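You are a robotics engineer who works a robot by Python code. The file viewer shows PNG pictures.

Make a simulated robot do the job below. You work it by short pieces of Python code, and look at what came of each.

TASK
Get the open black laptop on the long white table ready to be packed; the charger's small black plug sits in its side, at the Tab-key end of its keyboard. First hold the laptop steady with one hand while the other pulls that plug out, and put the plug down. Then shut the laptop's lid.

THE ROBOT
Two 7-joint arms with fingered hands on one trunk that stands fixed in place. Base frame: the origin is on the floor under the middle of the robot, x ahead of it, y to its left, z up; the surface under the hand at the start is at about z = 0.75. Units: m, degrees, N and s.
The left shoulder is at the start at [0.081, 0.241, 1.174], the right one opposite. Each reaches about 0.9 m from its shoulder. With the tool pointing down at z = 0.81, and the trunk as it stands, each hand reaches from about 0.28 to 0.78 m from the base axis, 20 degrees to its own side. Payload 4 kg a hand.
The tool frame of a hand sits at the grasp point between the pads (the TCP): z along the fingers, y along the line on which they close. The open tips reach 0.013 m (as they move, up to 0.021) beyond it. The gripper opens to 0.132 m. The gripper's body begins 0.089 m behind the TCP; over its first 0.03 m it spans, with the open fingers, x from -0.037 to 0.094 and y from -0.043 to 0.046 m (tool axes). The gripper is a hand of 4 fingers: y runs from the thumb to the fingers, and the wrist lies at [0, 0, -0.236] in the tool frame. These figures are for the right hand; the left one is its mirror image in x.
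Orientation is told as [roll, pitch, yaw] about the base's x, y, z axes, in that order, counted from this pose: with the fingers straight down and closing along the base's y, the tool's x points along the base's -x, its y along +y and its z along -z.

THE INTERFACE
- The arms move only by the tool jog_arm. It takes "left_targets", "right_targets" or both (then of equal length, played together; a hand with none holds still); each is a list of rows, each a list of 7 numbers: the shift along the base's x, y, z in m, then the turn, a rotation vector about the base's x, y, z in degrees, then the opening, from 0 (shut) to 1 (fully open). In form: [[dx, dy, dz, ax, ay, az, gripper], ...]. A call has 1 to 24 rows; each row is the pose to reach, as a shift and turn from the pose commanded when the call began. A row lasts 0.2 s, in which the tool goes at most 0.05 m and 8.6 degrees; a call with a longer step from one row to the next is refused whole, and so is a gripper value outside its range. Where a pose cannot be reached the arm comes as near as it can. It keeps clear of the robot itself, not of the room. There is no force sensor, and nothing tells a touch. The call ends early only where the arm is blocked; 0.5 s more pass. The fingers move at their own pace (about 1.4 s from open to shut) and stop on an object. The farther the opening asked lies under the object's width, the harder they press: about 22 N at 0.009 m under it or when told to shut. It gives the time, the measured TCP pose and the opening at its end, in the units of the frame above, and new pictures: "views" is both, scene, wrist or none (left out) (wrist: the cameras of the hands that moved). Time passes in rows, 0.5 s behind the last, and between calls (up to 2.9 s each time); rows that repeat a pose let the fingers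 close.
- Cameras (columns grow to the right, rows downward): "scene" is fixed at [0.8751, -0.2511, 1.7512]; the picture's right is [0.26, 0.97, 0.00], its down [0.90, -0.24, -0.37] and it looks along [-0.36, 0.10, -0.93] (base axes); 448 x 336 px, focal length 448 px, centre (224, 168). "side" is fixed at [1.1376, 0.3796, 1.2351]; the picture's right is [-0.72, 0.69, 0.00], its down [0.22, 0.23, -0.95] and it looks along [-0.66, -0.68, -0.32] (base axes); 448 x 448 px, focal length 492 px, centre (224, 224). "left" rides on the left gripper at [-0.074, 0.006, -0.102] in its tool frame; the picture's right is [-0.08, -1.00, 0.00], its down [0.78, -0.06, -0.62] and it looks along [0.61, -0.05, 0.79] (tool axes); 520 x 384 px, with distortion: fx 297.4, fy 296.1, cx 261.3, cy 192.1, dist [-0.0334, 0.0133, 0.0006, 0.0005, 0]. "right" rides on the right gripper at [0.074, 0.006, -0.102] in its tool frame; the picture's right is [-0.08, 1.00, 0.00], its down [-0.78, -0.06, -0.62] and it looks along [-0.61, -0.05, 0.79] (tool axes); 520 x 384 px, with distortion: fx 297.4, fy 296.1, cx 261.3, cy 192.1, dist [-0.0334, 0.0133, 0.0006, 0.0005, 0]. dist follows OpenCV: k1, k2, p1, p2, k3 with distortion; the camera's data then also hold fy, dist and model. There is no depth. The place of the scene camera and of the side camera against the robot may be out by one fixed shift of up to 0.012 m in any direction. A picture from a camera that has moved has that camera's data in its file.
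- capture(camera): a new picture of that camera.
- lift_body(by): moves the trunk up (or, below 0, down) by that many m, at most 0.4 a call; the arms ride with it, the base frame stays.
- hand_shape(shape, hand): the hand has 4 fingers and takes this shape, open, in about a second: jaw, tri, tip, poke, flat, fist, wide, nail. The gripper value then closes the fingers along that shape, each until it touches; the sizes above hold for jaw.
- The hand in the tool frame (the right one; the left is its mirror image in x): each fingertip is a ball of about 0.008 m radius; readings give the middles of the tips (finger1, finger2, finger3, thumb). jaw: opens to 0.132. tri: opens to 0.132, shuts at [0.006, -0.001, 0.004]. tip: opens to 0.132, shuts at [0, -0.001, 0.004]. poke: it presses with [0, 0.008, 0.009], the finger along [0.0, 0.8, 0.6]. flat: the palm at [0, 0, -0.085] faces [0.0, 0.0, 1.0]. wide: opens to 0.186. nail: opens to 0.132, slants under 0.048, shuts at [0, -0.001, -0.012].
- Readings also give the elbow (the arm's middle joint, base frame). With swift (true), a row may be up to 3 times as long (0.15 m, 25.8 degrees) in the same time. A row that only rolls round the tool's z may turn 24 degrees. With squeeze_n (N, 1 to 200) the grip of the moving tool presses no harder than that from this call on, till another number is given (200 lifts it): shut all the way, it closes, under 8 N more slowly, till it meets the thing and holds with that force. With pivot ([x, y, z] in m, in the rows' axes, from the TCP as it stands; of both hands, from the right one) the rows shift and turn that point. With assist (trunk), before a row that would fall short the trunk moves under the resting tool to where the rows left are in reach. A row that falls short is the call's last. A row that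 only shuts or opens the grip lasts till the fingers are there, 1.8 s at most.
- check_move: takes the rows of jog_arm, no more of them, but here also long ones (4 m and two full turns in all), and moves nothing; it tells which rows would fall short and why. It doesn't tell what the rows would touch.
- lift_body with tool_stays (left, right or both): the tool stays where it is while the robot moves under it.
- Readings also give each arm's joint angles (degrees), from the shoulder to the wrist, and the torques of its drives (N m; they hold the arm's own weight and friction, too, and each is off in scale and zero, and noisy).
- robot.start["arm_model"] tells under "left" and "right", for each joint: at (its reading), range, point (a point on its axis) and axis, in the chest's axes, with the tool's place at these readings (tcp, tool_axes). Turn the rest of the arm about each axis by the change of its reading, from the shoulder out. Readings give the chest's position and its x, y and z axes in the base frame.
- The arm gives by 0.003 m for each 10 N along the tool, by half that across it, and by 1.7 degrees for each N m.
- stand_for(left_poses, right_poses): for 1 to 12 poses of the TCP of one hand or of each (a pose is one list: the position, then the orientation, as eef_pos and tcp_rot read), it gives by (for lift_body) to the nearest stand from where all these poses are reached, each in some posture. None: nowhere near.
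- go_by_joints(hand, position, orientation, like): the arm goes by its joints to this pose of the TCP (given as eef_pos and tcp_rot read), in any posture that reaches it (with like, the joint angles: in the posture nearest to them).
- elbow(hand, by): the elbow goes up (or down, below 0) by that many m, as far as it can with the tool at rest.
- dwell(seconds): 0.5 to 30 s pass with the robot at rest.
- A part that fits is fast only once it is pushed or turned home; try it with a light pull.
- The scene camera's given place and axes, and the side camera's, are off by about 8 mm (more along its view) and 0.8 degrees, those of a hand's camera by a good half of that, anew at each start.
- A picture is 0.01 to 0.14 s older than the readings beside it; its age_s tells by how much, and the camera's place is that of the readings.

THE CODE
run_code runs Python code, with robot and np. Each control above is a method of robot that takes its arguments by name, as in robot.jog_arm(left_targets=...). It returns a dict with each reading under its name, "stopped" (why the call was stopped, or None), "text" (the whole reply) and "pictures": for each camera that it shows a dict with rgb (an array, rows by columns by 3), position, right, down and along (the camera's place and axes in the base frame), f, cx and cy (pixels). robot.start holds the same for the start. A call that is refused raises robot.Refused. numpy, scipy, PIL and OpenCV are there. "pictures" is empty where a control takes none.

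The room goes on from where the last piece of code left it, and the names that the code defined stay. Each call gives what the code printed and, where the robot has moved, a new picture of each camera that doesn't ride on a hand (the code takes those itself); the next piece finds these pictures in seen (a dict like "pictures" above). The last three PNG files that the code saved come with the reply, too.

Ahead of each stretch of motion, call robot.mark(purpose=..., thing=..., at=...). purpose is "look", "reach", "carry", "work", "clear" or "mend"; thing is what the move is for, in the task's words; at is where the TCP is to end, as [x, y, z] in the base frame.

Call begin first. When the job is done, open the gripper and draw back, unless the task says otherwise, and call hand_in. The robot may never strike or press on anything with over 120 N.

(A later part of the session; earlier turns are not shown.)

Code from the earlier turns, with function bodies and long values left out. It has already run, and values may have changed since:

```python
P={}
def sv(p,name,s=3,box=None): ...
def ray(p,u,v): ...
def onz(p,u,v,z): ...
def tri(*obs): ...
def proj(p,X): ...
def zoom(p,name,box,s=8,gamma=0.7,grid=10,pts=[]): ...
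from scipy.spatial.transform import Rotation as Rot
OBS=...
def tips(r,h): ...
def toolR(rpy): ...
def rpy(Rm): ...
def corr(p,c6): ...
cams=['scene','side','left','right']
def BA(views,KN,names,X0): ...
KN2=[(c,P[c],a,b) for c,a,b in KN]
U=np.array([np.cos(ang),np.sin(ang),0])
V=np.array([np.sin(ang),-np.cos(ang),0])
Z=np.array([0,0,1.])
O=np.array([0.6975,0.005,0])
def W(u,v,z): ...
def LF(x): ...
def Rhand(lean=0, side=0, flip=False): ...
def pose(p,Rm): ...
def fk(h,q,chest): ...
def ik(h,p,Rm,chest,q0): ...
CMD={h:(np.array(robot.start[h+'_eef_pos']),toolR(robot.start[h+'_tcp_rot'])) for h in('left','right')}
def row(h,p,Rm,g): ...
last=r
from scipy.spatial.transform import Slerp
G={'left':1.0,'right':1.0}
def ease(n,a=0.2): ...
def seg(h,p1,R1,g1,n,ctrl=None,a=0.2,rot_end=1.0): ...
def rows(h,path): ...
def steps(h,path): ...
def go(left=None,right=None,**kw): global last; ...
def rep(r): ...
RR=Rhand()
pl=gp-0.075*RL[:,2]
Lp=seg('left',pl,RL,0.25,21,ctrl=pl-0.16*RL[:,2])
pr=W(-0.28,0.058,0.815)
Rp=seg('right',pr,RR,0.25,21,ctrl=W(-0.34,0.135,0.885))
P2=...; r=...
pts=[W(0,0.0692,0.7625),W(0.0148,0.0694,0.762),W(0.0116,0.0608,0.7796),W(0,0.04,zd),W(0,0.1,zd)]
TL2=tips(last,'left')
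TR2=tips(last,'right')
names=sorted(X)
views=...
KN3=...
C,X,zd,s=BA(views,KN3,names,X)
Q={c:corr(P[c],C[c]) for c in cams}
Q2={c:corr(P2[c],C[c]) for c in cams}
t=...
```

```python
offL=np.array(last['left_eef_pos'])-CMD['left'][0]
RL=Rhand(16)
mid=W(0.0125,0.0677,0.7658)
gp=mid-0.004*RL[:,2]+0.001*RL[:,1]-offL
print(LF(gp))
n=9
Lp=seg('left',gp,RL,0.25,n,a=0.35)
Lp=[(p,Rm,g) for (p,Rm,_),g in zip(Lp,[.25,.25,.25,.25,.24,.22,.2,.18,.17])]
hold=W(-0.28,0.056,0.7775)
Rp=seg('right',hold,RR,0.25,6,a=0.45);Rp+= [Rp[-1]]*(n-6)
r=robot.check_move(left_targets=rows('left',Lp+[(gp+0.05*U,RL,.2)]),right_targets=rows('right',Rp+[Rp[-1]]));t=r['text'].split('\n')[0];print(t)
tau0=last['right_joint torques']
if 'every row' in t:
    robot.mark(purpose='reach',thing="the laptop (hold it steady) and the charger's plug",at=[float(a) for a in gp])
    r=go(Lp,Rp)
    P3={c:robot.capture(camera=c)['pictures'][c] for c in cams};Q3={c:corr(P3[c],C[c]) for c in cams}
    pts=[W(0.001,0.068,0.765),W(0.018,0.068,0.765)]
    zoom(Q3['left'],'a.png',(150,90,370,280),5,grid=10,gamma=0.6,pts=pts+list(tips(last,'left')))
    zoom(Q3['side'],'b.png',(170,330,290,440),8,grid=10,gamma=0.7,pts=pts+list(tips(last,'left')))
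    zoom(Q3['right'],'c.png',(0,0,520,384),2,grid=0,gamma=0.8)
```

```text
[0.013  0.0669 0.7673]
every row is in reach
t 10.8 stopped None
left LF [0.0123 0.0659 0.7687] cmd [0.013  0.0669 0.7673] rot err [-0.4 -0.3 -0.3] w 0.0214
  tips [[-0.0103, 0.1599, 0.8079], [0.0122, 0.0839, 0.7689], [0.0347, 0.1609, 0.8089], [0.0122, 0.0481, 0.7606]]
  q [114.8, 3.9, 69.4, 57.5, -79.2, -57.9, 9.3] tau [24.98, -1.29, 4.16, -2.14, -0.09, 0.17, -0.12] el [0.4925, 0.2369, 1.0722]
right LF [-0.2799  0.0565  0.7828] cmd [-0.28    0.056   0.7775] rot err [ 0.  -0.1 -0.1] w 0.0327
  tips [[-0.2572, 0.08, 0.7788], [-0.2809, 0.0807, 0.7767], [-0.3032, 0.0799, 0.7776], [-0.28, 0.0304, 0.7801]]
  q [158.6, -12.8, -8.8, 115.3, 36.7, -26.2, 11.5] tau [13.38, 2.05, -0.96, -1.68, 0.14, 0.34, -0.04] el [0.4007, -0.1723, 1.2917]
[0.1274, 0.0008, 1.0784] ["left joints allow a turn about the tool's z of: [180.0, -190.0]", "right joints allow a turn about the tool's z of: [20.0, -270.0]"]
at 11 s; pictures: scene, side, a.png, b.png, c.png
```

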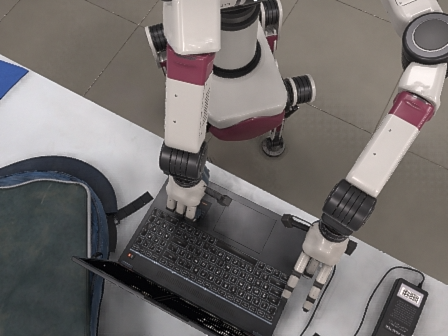

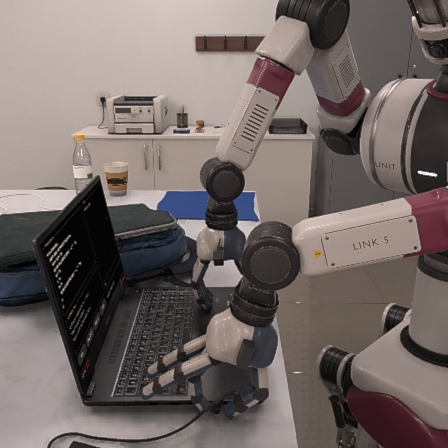

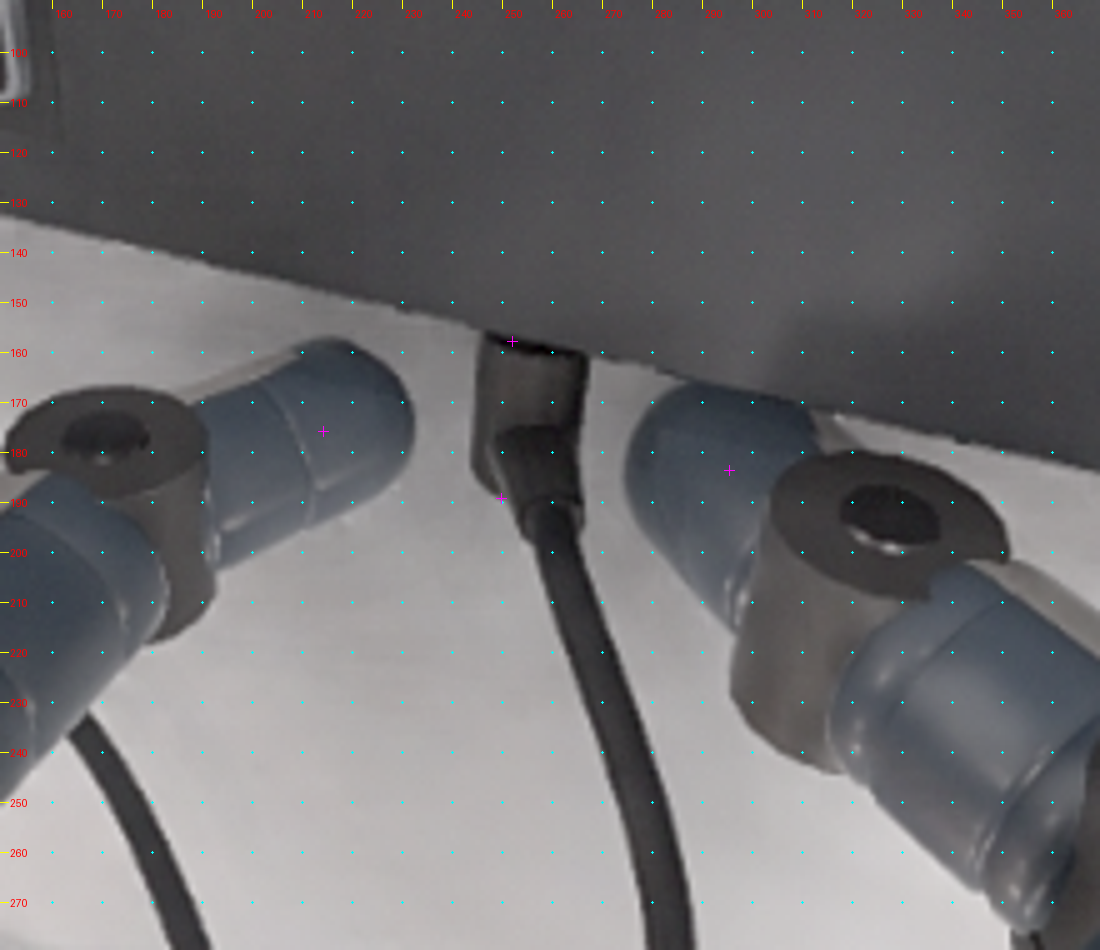

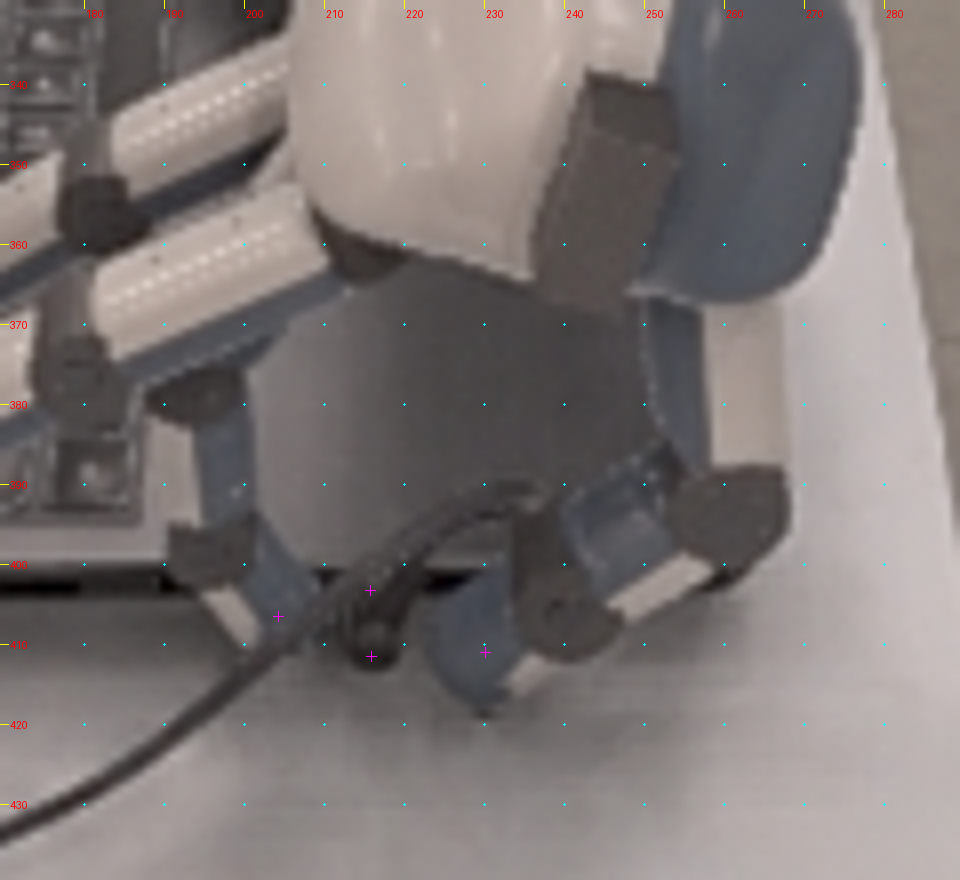

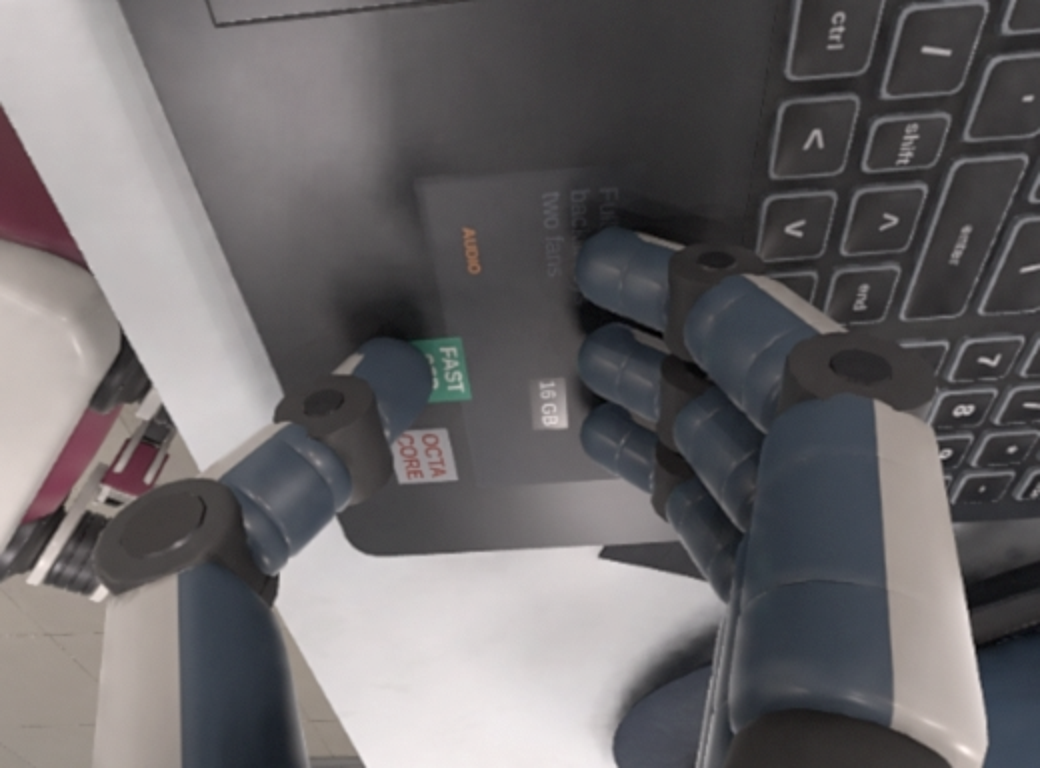

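```python
robot.mark(purpose='reach',thing="the charger's plug",at=[float(a) for a in gp])
r=go([(gp-0.0005*V,RL,0.0)],squeeze_n=20)
def look(tag=None,pts=[]):
    global Pn,Qn
    Pn={c:robot.capture(camera=c)['pictures'][c] for c in cams};Qn={c:corr(Pn[c],C[c]) for c in cams}
look()
zoom(Qn['left'],'a.png',(150,90,370,280),5,grid=10,gamma=0.6)
zoom(Qn['side'],'b.png',(170,330,290,440),8,grid=10,gamma=0.7)
```

```text
t 13.0 stopped None
left LF [0.0126 0.0664 0.7683] cmd [0.013  0.0664 0.7673] rot err [-0.6 -0.4 -0.3] w 0.0048
  tips [[-0.0103, 0.1422, 0.7885], [0.013, 0.0774, 0.7658], [0.035, 0.1419, 0.7877], [0.012, 0.0567, 0.7613]]
  q [114.7, 3.9, 69.2, 57.5, -79.1, -57.7, 9.1] tau [24.96, 0.88, 3.7, -3.63, -0.84, 0.16, -0.2] el [0.4925, 0.2369, 1.0722]
right LF [-0.2798  0.0565  0.7828] cmd [-0.28    0.056   0.7775] rot err [-0.1 -0.1 -0.1] w 0.0334
  tips [[-0.2571, 0.0818, 0.7772], [-0.2802, 0.0814, 0.7783], [-0.3032, 0.08, 0.7777], [-0.2792, 0.0306, 0.7782]]
  q [158.6, -12.9, -8.9, 115.2, 36.7, -26.3, 11.6] tau [13.26, 1.78, -1.56, -1.89, 0.04, 0.05, -0.03] el [0.4021, -0.1714, 1.2891]
[0.1274, 0.0007, 1.0784] ["left joints allow a turn about the tool's z of: [180.0, -190.0]"]
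at 13 s; pictures: scene, side, a.png, b.png
```

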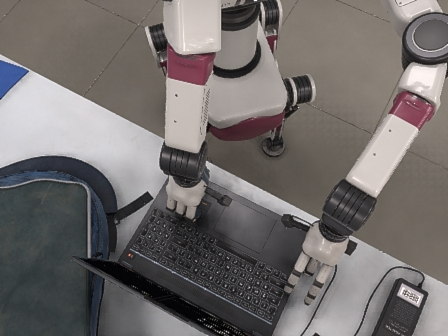

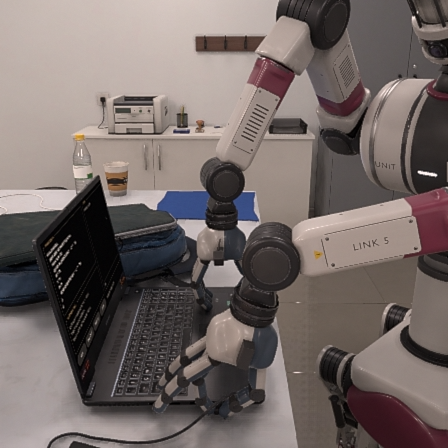

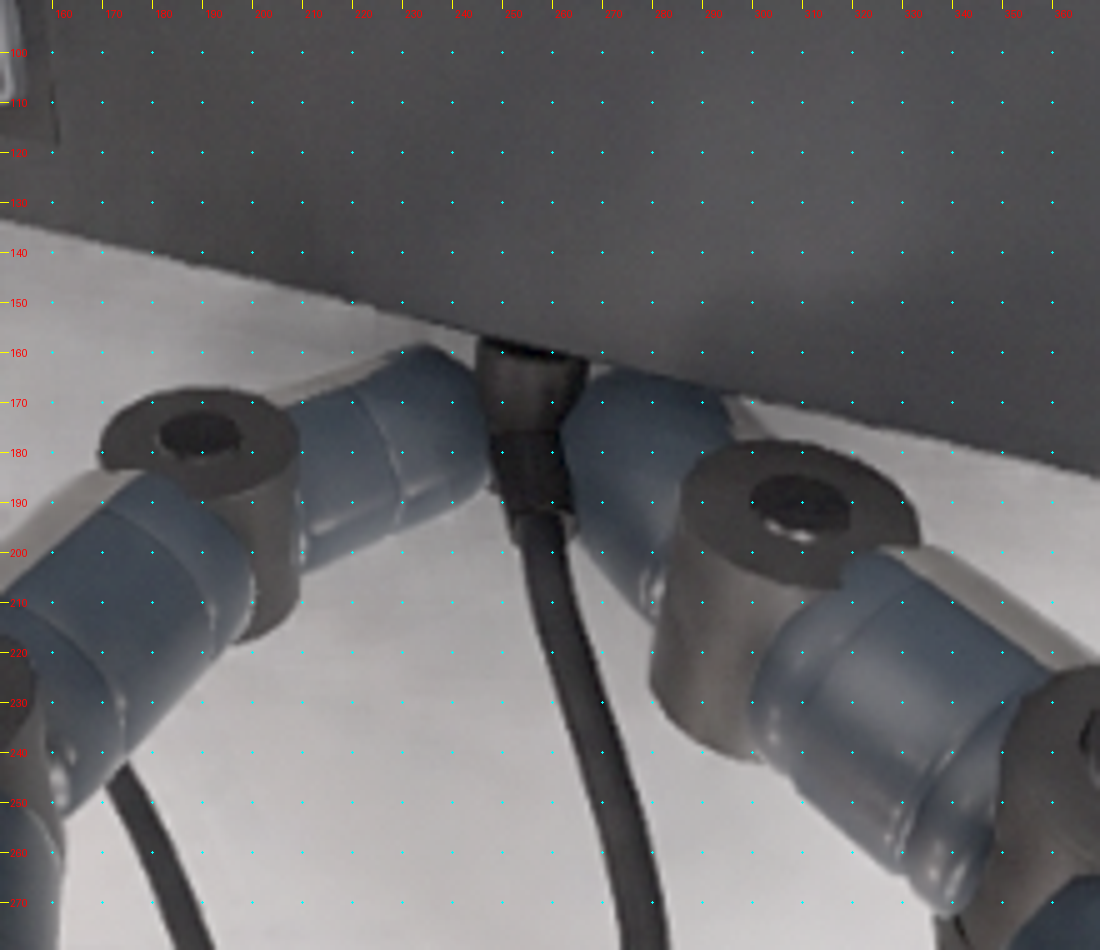

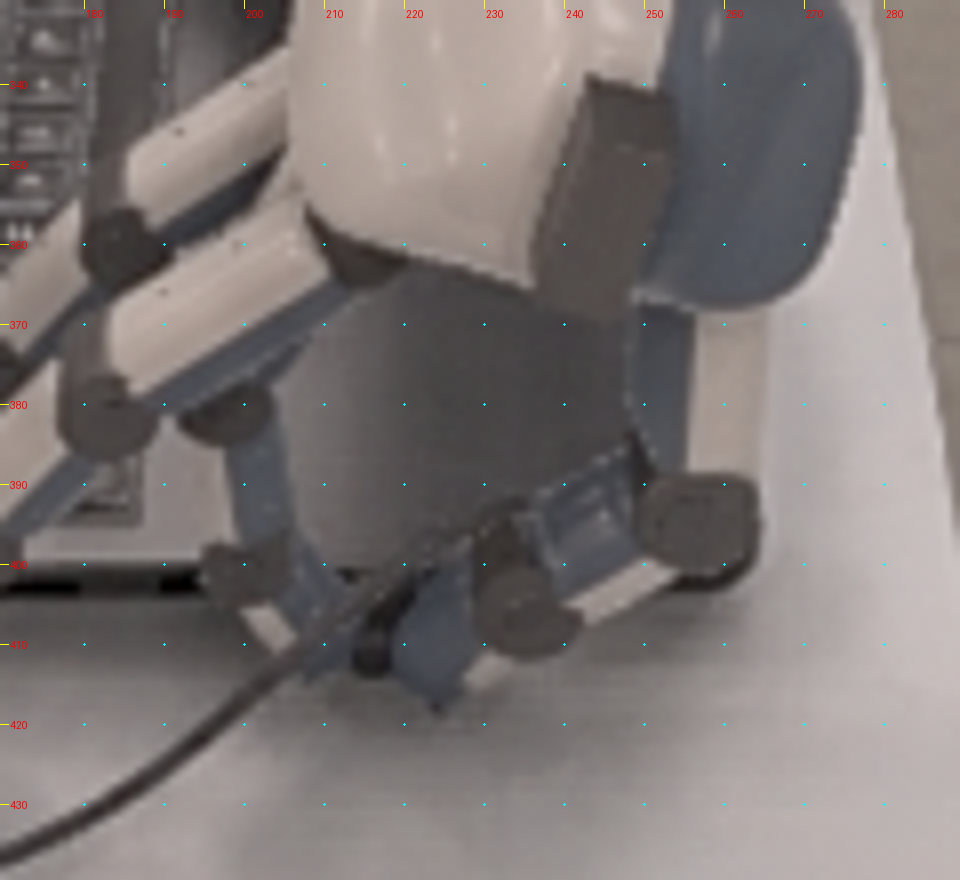

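```python
p0=CMD['left'][0].copy()
robot.mark(purpose='work',thing="pull the charger's plug out of the laptop",at=[float(a) for a in p0+0.034*U])
r=go([(p0+d*U,RL,0.0) for d in (0.002,0.005,0.009,0.014,0.020,0.027,0.034)])
look()
zoom(Qn['left'],'a.png',(150,60,370,280),5,grid=10,gamma=0.6)
zoom(Qn['side'],'b.png',(150,330,290,448),8,grid=10,gamma=0.7)
zoom(Qn['left'],'c.png',(0,0,520,384),2,grid=0,gamma=0.8)
```

```text
t 14.9 stopped None
left LF [0.0466 0.0667 0.7675] cmd [0.047  0.0664 0.7673] rot err [-0.1 -0.3 -0. ] w 0.0048
  tips [[0.0235, 0.1416, 0.7851], [0.0471, 0.0777, 0.765], [0.0693, 0.1421, 0.7865], [0.046, 0.057, 0.7606]]
  q [113.7, 4.1, 69.7, 51.4, -76.9, -58.8, 2.7] tau [26.91, -0.28, 4.38, -2.42, -0.22, 0.46, -0.13] el [0.493, 0.2391, 1.0692]
right LF [-0.2792  0.0558  0.7844] cmd [-0.28    0.056   0.7775] rot err [-0.2 -0.2 -0.1] w 0.0339
  tips [[-0.2566, 0.0804, 0.7795], [-0.2796, 0.0808, 0.7799], [-0.3022, 0.0811, 0.7792], [-0.2795, 0.0287, 0.7818]]
  q [158.7, -12.9, -8.9, 115.3, 36.7, -26.2, 11.6] tau [13.1, 2.49, -0.66, -1.94, 0.12, -0.28, -0.05] el [0.4021, -0.1714, 1.2891]
[0.1279, 0.0006, 1.0782] ["left joints allow a turn about the tool's z of: [170.0, -170.0]"]
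at 15 s; pictures: scene, side, a.png, b.png, c.png
```

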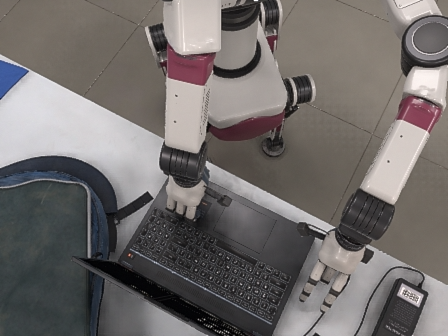

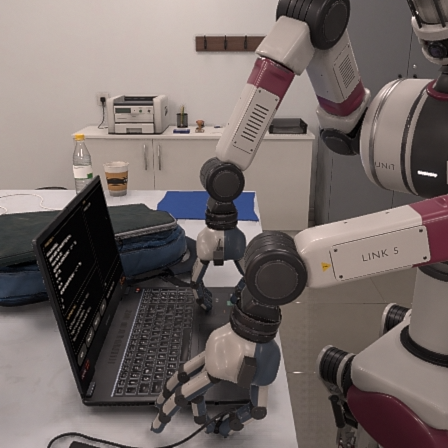

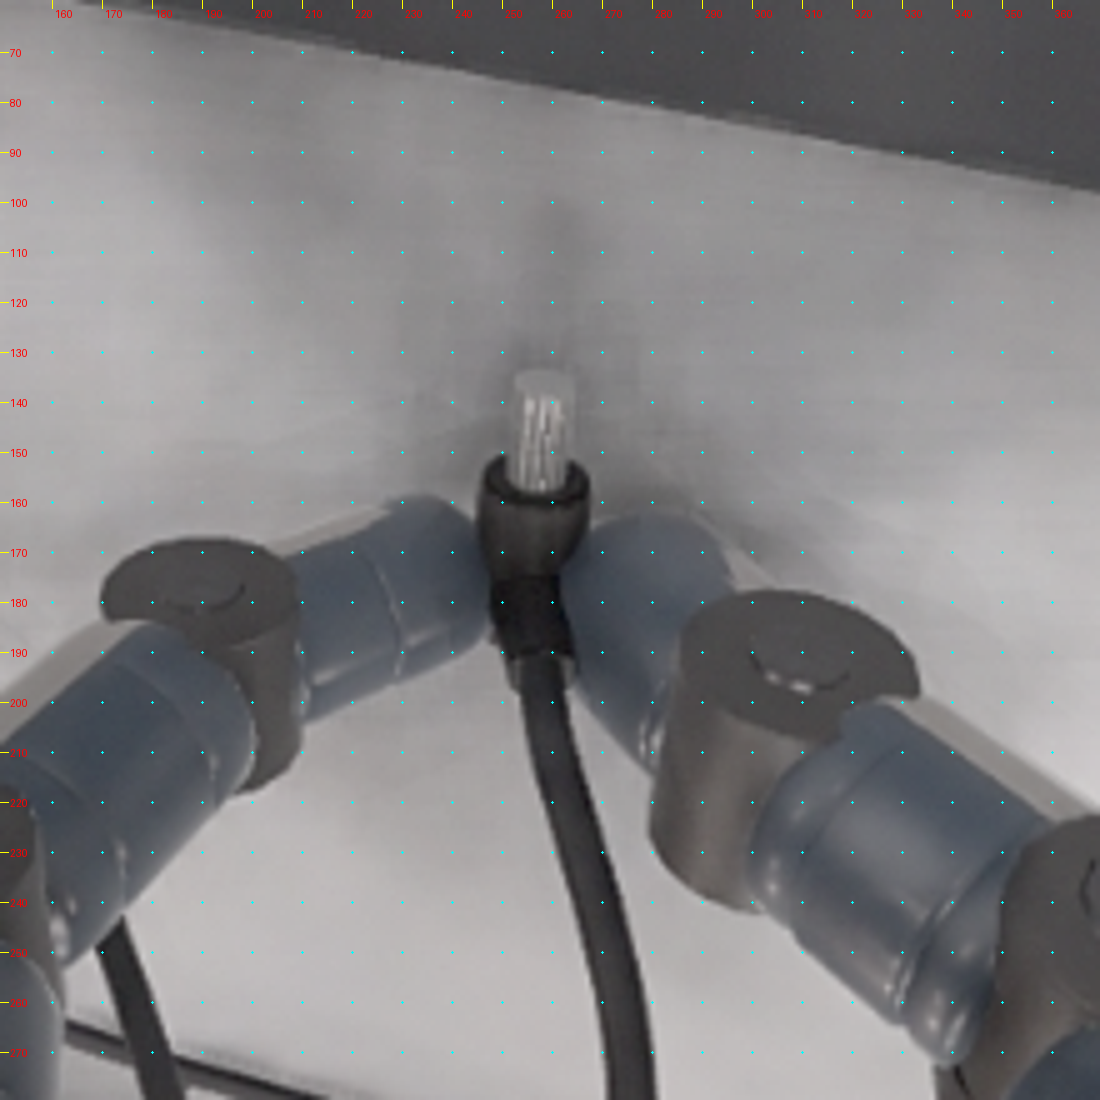

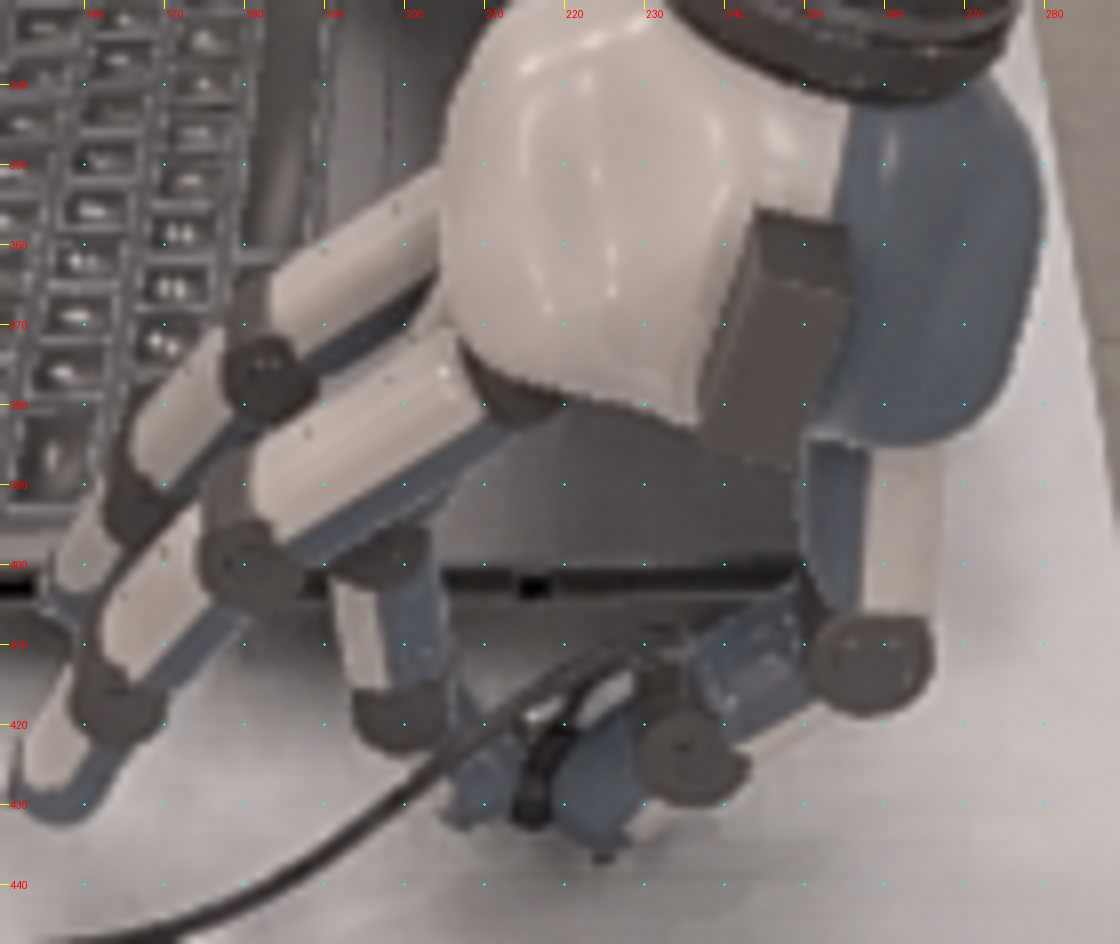

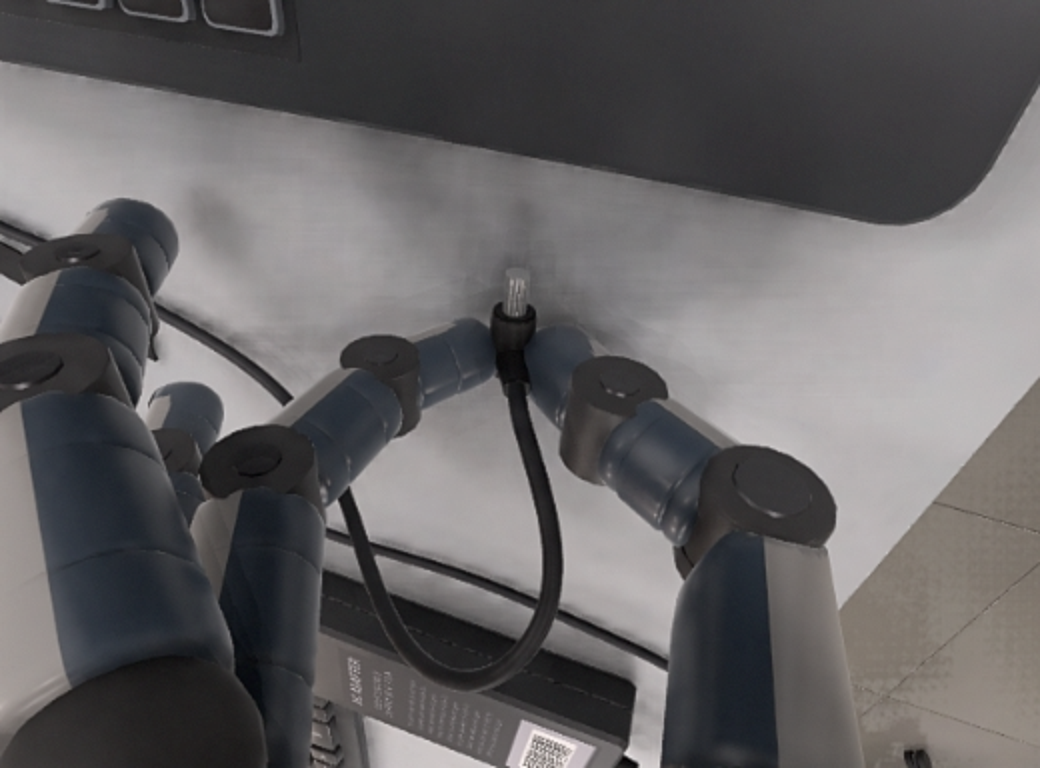

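```python
RL2=Rhand(9)
pd=W(0.072,0.073,0.7638)
Lp=seg('left',pd,RL2,0.0,6,ctrl=W(0.068,0.072,0.769),a=0.35)
r=robot.check_move(left_targets=rows('left',Lp));t=r['text'].split('\n')[0];print(t)
if 'every row' in t:
    robot.mark(purpose='carry',thing="put the charger's plug down on the table",at=[float(a) for a in pd])
    r=go(Lp)
    look()
    zoom(Qn['left'],'c.png',(0,0,520,384),2,grid=0,gamma=0.8)
    zoom(Qn['side'],'b.png',(130,340,290,448),7,grid=10,gamma=0.7)
```

```text
every row is in reach
t 16.7 stopped None
left LF [0.0719 0.0732 0.7656] cmd [0.072  0.073  0.7638] rot err [-0.3 -0.  -0.2] w 0.0049
  tips [[0.0487, 0.1496, 0.7739], [0.0724, 0.0838, 0.7617], [0.0945, 0.1505, 0.775], [0.0722, 0.0637, 0.7624]]
  q [108.1, -11.7, 72.5, 14.2, -71.9, -73.1, -18.2] tau [24.5, -2.04, 1.41, -2.3, 0.05, 0.29, -0.18] el [0.4812, 0.1426, 1.034]
right LF [-0.2791  0.0554  0.7843] cmd [-0.28    0.056   0.7775] rot err [ 0.  -0.1 -0. ] w 0.0327
  tips [[-0.2564, 0.0799, 0.7794], [-0.2794, 0.0803, 0.7797], [-0.3019, 0.0796, 0.7792], [-0.2793, 0.0295, 0.7809]]
  q [159.0, -12.8, -8.8, 115.4, 36.7, -26.2, 11.5] tau [13.47, 2.15, -1.3, -1.45, 0.06, -0.06, -0.03] el [0.398, -0.1697, 1.2922]
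[0.128, 0.0006, 1.0776] ["left joints allow a turn about the tool's z of: [150.0, -20.0]"]
at 17 s; pictures: scene, side, c.png, b.png
```

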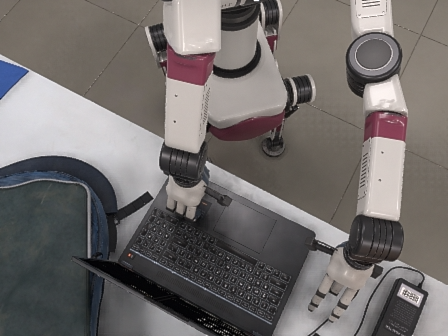

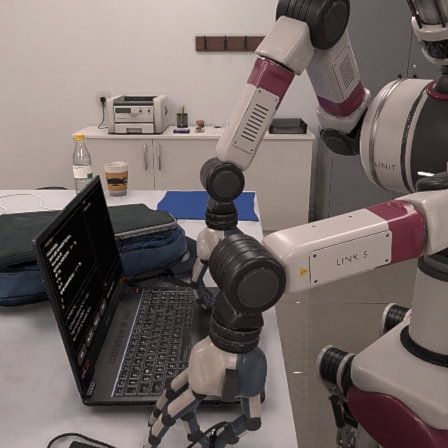

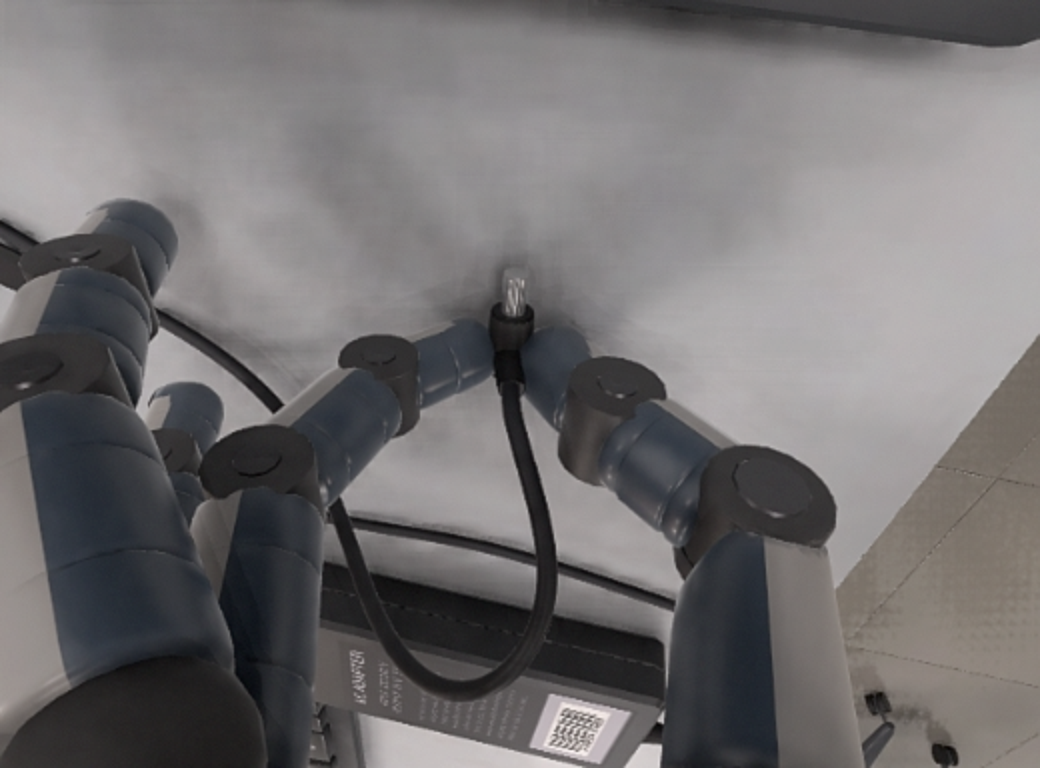

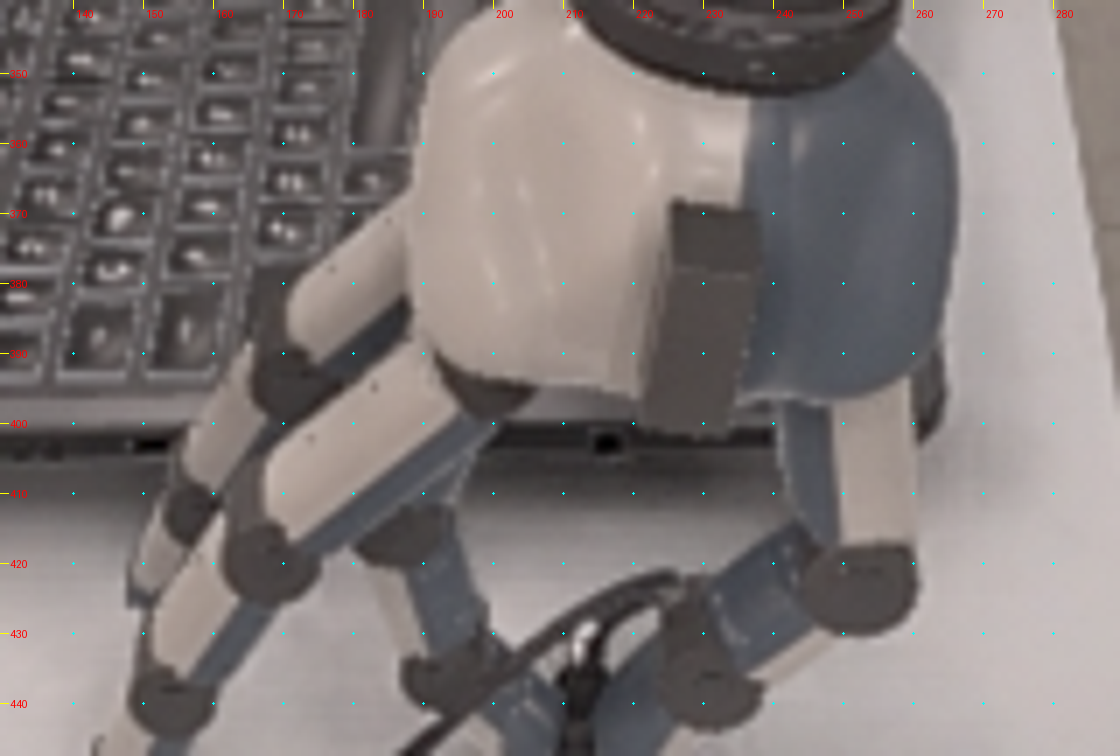

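```python
pd2=W(0.072,0.071,0.7610)
Lp=[(pd2,RL2,0.0),(pd2,RL2,0.0),(pd2,RL2,0.08),(pd2+0.001*Z,RL2,0.16),(pd2+0.003*Z,RL2,0.27)]
r=robot.check_move(left_targets=rows('left',Lp));t=r['text'].split('\n')[0];print(t)
if 'every row' in t:
    r=go(Lp)
    look()
    zoom(Qn['left'],'c.png',(0,0,520,384),2,grid=0,gamma=0.8)
    zoom(Qn['side'],'b.png',(130,340,290,448),7,grid=10,gamma=0.7)
```

```text
every row is in reach
t 18.6 stopped None
left LF [0.072  0.0702 0.7674] cmd [0.072 0.071 0.764] rot err [-0.1 -0.  -0.2] w 0.0427
  tips [[0.049, 0.1681, 0.7944], [0.0723, 0.0966, 0.7669], [0.0947, 0.1687, 0.7943], [0.0715, 0.039, 0.7598]]
  q [109.1, -9.7, 72.1, 18.7, -72.0, -72.6, -15.8] tau [18.54, -0.91, 1.01, -1.95, -0.2, -0.75, -0.22] el [0.4786, 0.1543, 1.0397]
right LF [-0.279   0.0567  0.7827] cmd [-0.28    0.056   0.7775] rot err [ 0.2  0.1 -0.1] w 0.0317
  tips [[-0.2563, 0.0812, 0.7777], [-0.2795, 0.0809, 0.778], [-0.3018, 0.0808, 0.7775], [-0.2794, 0.0311, 0.7794]]
  q [158.8, -12.8, -8.9, 115.2, 36.6, -26.6, 11.6] tau [12.8, 1.93, -1.92, -2.11, -0.09, 0.3, 0.01] el [0.4032, -0.1706, 1.2929]
[0.1275, 0.0003, 1.0778] ["left joints allow a turn about the tool's z of: [160.0, -190.0]"]
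at 19 s; pictures: scene, side, c.png, b.png
```

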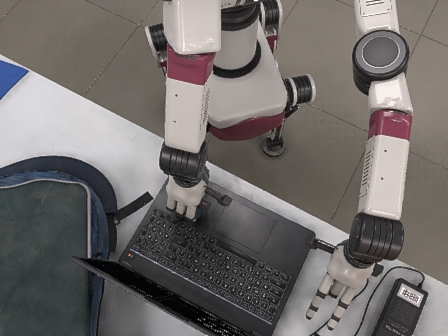

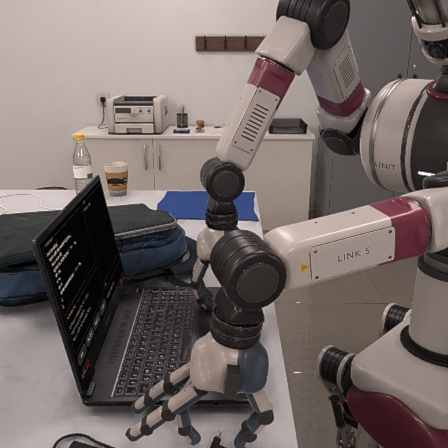

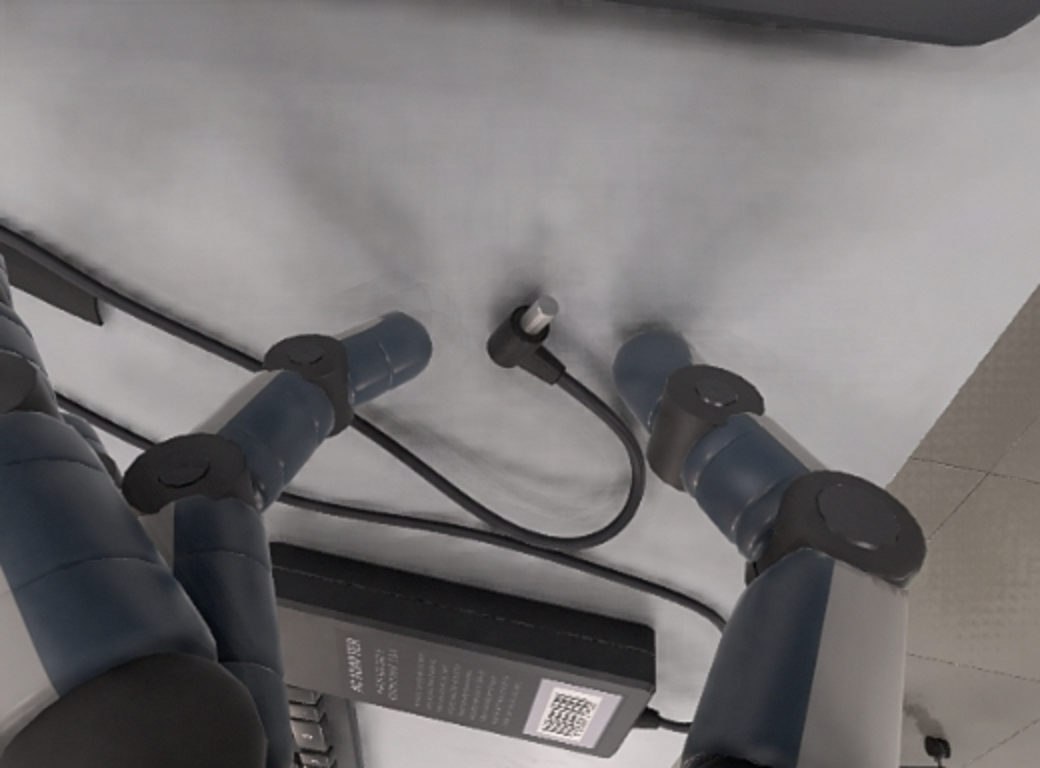

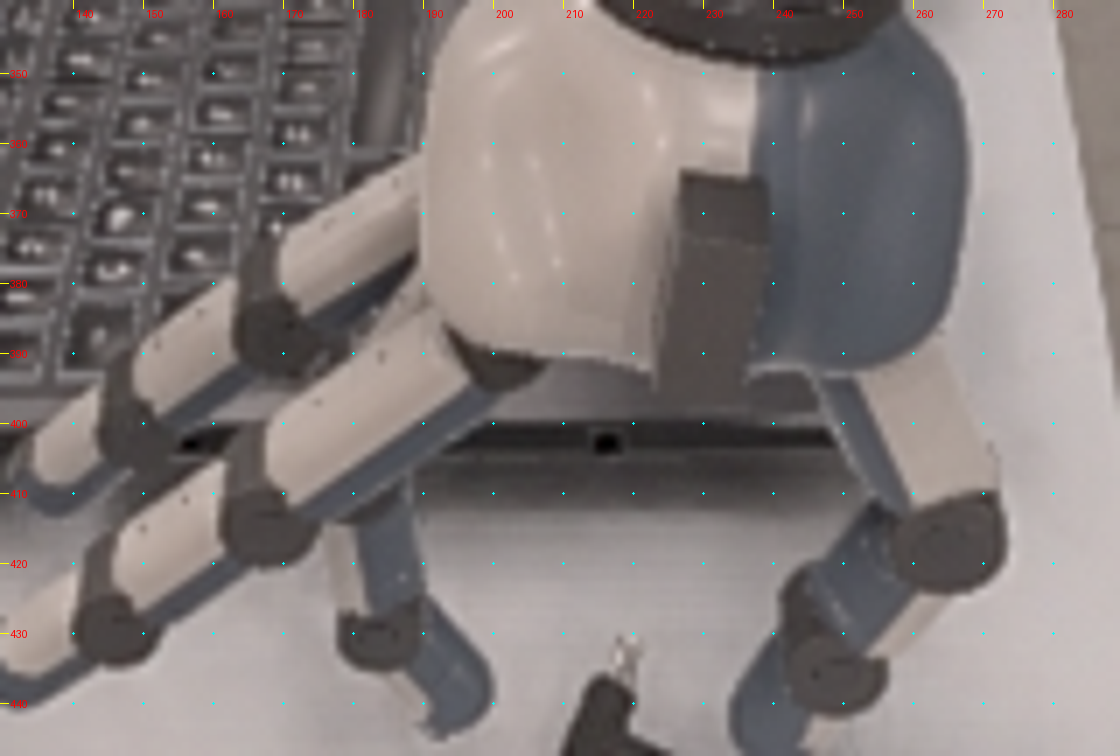

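```python
from scipy.interpolate import CubicSpline
def spline(h,wps,n,a=0.2):
    # wps: list of (p,R,g) after the current commanded pose
    ps=np.array([CMD[h][0]]+[w[0] for w in wps]);Rs=[CMD[h][1]]+[w[1] for w in wps];gs=[G[h]]+[w[2] for w in wps]
    t=np.r_[0,np.cumsum(np.linalg.norm(np.diff(ps,axis=0),axis=1))];t/=t[-1]
    cs=CubicSpline(t,ps,bc_type='natural');sl=Slerp(t,Rot.from_matrix(Rs))
    return [(cs(min(s,1)),sl(min(s,1)).as_matrix(),float(np.interp(s,t,gs))) for s in ease(n,a)]
gR=0.65;ft=np.array([0,0.051,0.005])
def byF(F,lean): Rm=Rhand(lean);return (F-Rm@ft,Rm,gR)
uc=-0.20;vh,zh=0.247,0.769
def Farc(th,r=0.218,b=0.018):
    t=np.radians(th);return W(uc,vh-r*np.cos(t)+b*np.sin(t),zh+r*np.sin(t)+b*np.cos(t))
wR=[(W(-0.278,0.058,0.83),RR,0.3),(W(-0.25,0.125,0.96),Rhand(6),0.55),byF(W(-0.215,0.26,1.047),12),byF(W(uc,0.314,1.036),12),byF(W(uc,0.318,0.983),12)]
Rp=spline('right',wR,16,a=0.25)
wL=[(W(0.070,0.062,0.81),Rhand(11),0.3),(W(0.08,-0.02,0.90),Rhand(13),0.35),(W(0.10,-0.16,0.95),Rhand(13),0.4)]
Lp=spline('left',wL,16,a=0.25)
print(steps('right',Rp),steps('left',Lp))
for p,Rm,g in Rp: print(LF(p+Rm@np.array([0,0.008+0.066*g,0.005])),round(g,2))
r=robot.check_move(left_targets=rows('left',Lp),right_targets=rows('right',Rp));print(r['text'].split('\n')[0])
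def leanat(th): return float(np.interp(th,[0,45,100],[0,2,12]))
arc=[byF(Farc(th),leanat(th)) for th in (99,85,70,55,40,25,10,0)]
r=robot.check_move(right_targets=rows('right',Rp+arc));print(r['text'].split('\n')[0])
```

```text
(np.float64(0.039382506067132735), np.float64(1.776912922194798)) (np.float64(0.027723256961438247), np.float64(0.8273351251287238))
[-0.2799  0.0807  0.7771] 0.25
[-0.2796  0.0814  0.7909] 0.27
[-0.2788  0.0837  0.8134] 0.29
[-0.2761  0.0923  0.8439] 0.33
[-0.2709  0.1094  0.8771] 0.39
[-0.2637  0.1314  0.9091] 0.45
[-0.2553  0.1556  0.941 ] 0.52
[-0.246   0.1789  0.9737] 0.56
[-0.2361  0.2013  1.0056] 0.59
[-0.2256  0.2277  1.0318] 0.62
[-0.2144  0.2618  1.0473] 0.65
[-0.2037  0.2996  1.0454] 0.65
[-0.1989  0.3187  1.0264] 0.65
[-0.199   0.3202  1.0037] 0.65
[-0.1997  0.3186  0.9882] 0.65
[-0.2     0.3179  0.983 ] 0.65
every row is in reach
every row is in reach
at 19 s; pictures: scene, side
```

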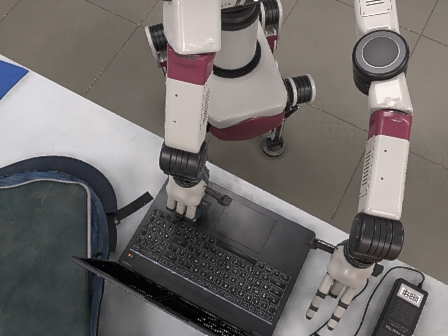

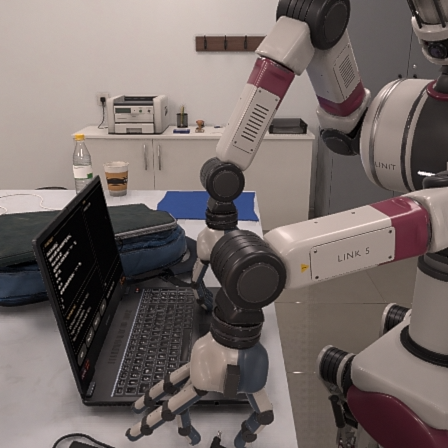

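```python
robot.mark(purpose='reach',thing="the laptop's lid (the left hand draws back from the plug)",at=[float(a) for a in Rp[-1][0]])
r=go(Lp,Rp)
look()
zoom(Qn['right'],'c.png',(0,0,520,384),2,grid=0,gamma=0.8)
zoom(Qn['side'],'b.png',(0,100,300,448),3,grid=20,gamma=0.7,pts=list(tips(last,'right')))
zoom(Qn['scene'],'a.png',(220,190,448,336),5,grid=20,gamma=0.8)
```

```text
t 25.6 stopped None
left LF [ 0.1014 -0.1591  0.9486] cmd [ 0.1  -0.16  0.95] rot err [-0.1 -0.3 -0. ] w 0.0511
  tips [[0.0778, -0.0626, 0.9839], [0.102, -0.1253, 0.9511], [0.1244, -0.0628, 0.9827], [0.1015, -0.1928, 0.9373]]
  q [139.5, 43.4, 71.8, 99.4, -73.4, -74.8, 10.0] tau [19.87, -4.56, 5.8, -3.07, -0.13, 0.36, -0.18] el [0.3916, 0.4572, 1.1808]
right LF [-0.2004  0.2673  0.9775] cmd [-0.2     0.2671  0.9773] rot err [ 0.1  0.1 -0.1] w 0.0827
  tips [[-0.1773, 0.318, 0.9831], [-0.2012, 0.3185, 0.9828], [-0.2241, 0.3175, 0.983], [-0.2004, 0.2164, 0.963]]
  q [143.9, 30.5, 53.8, 63.8, -68.9, -81.6, 67.7] tau [24.56, -2.59, 7.59, -3.92, -0.22, 0.05, -0.03] el [0.4232, -0.3951, 1.2162]
[0.1303, 0.0003, 1.077] ["left joints allow a turn about the tool's z of: [180.0, -190.0]", "right joints allow a turn about the tool's z of: [110.0, -240.0]"]
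at 26 s; pictures: scene, side, c.png, b.png, a.png
```

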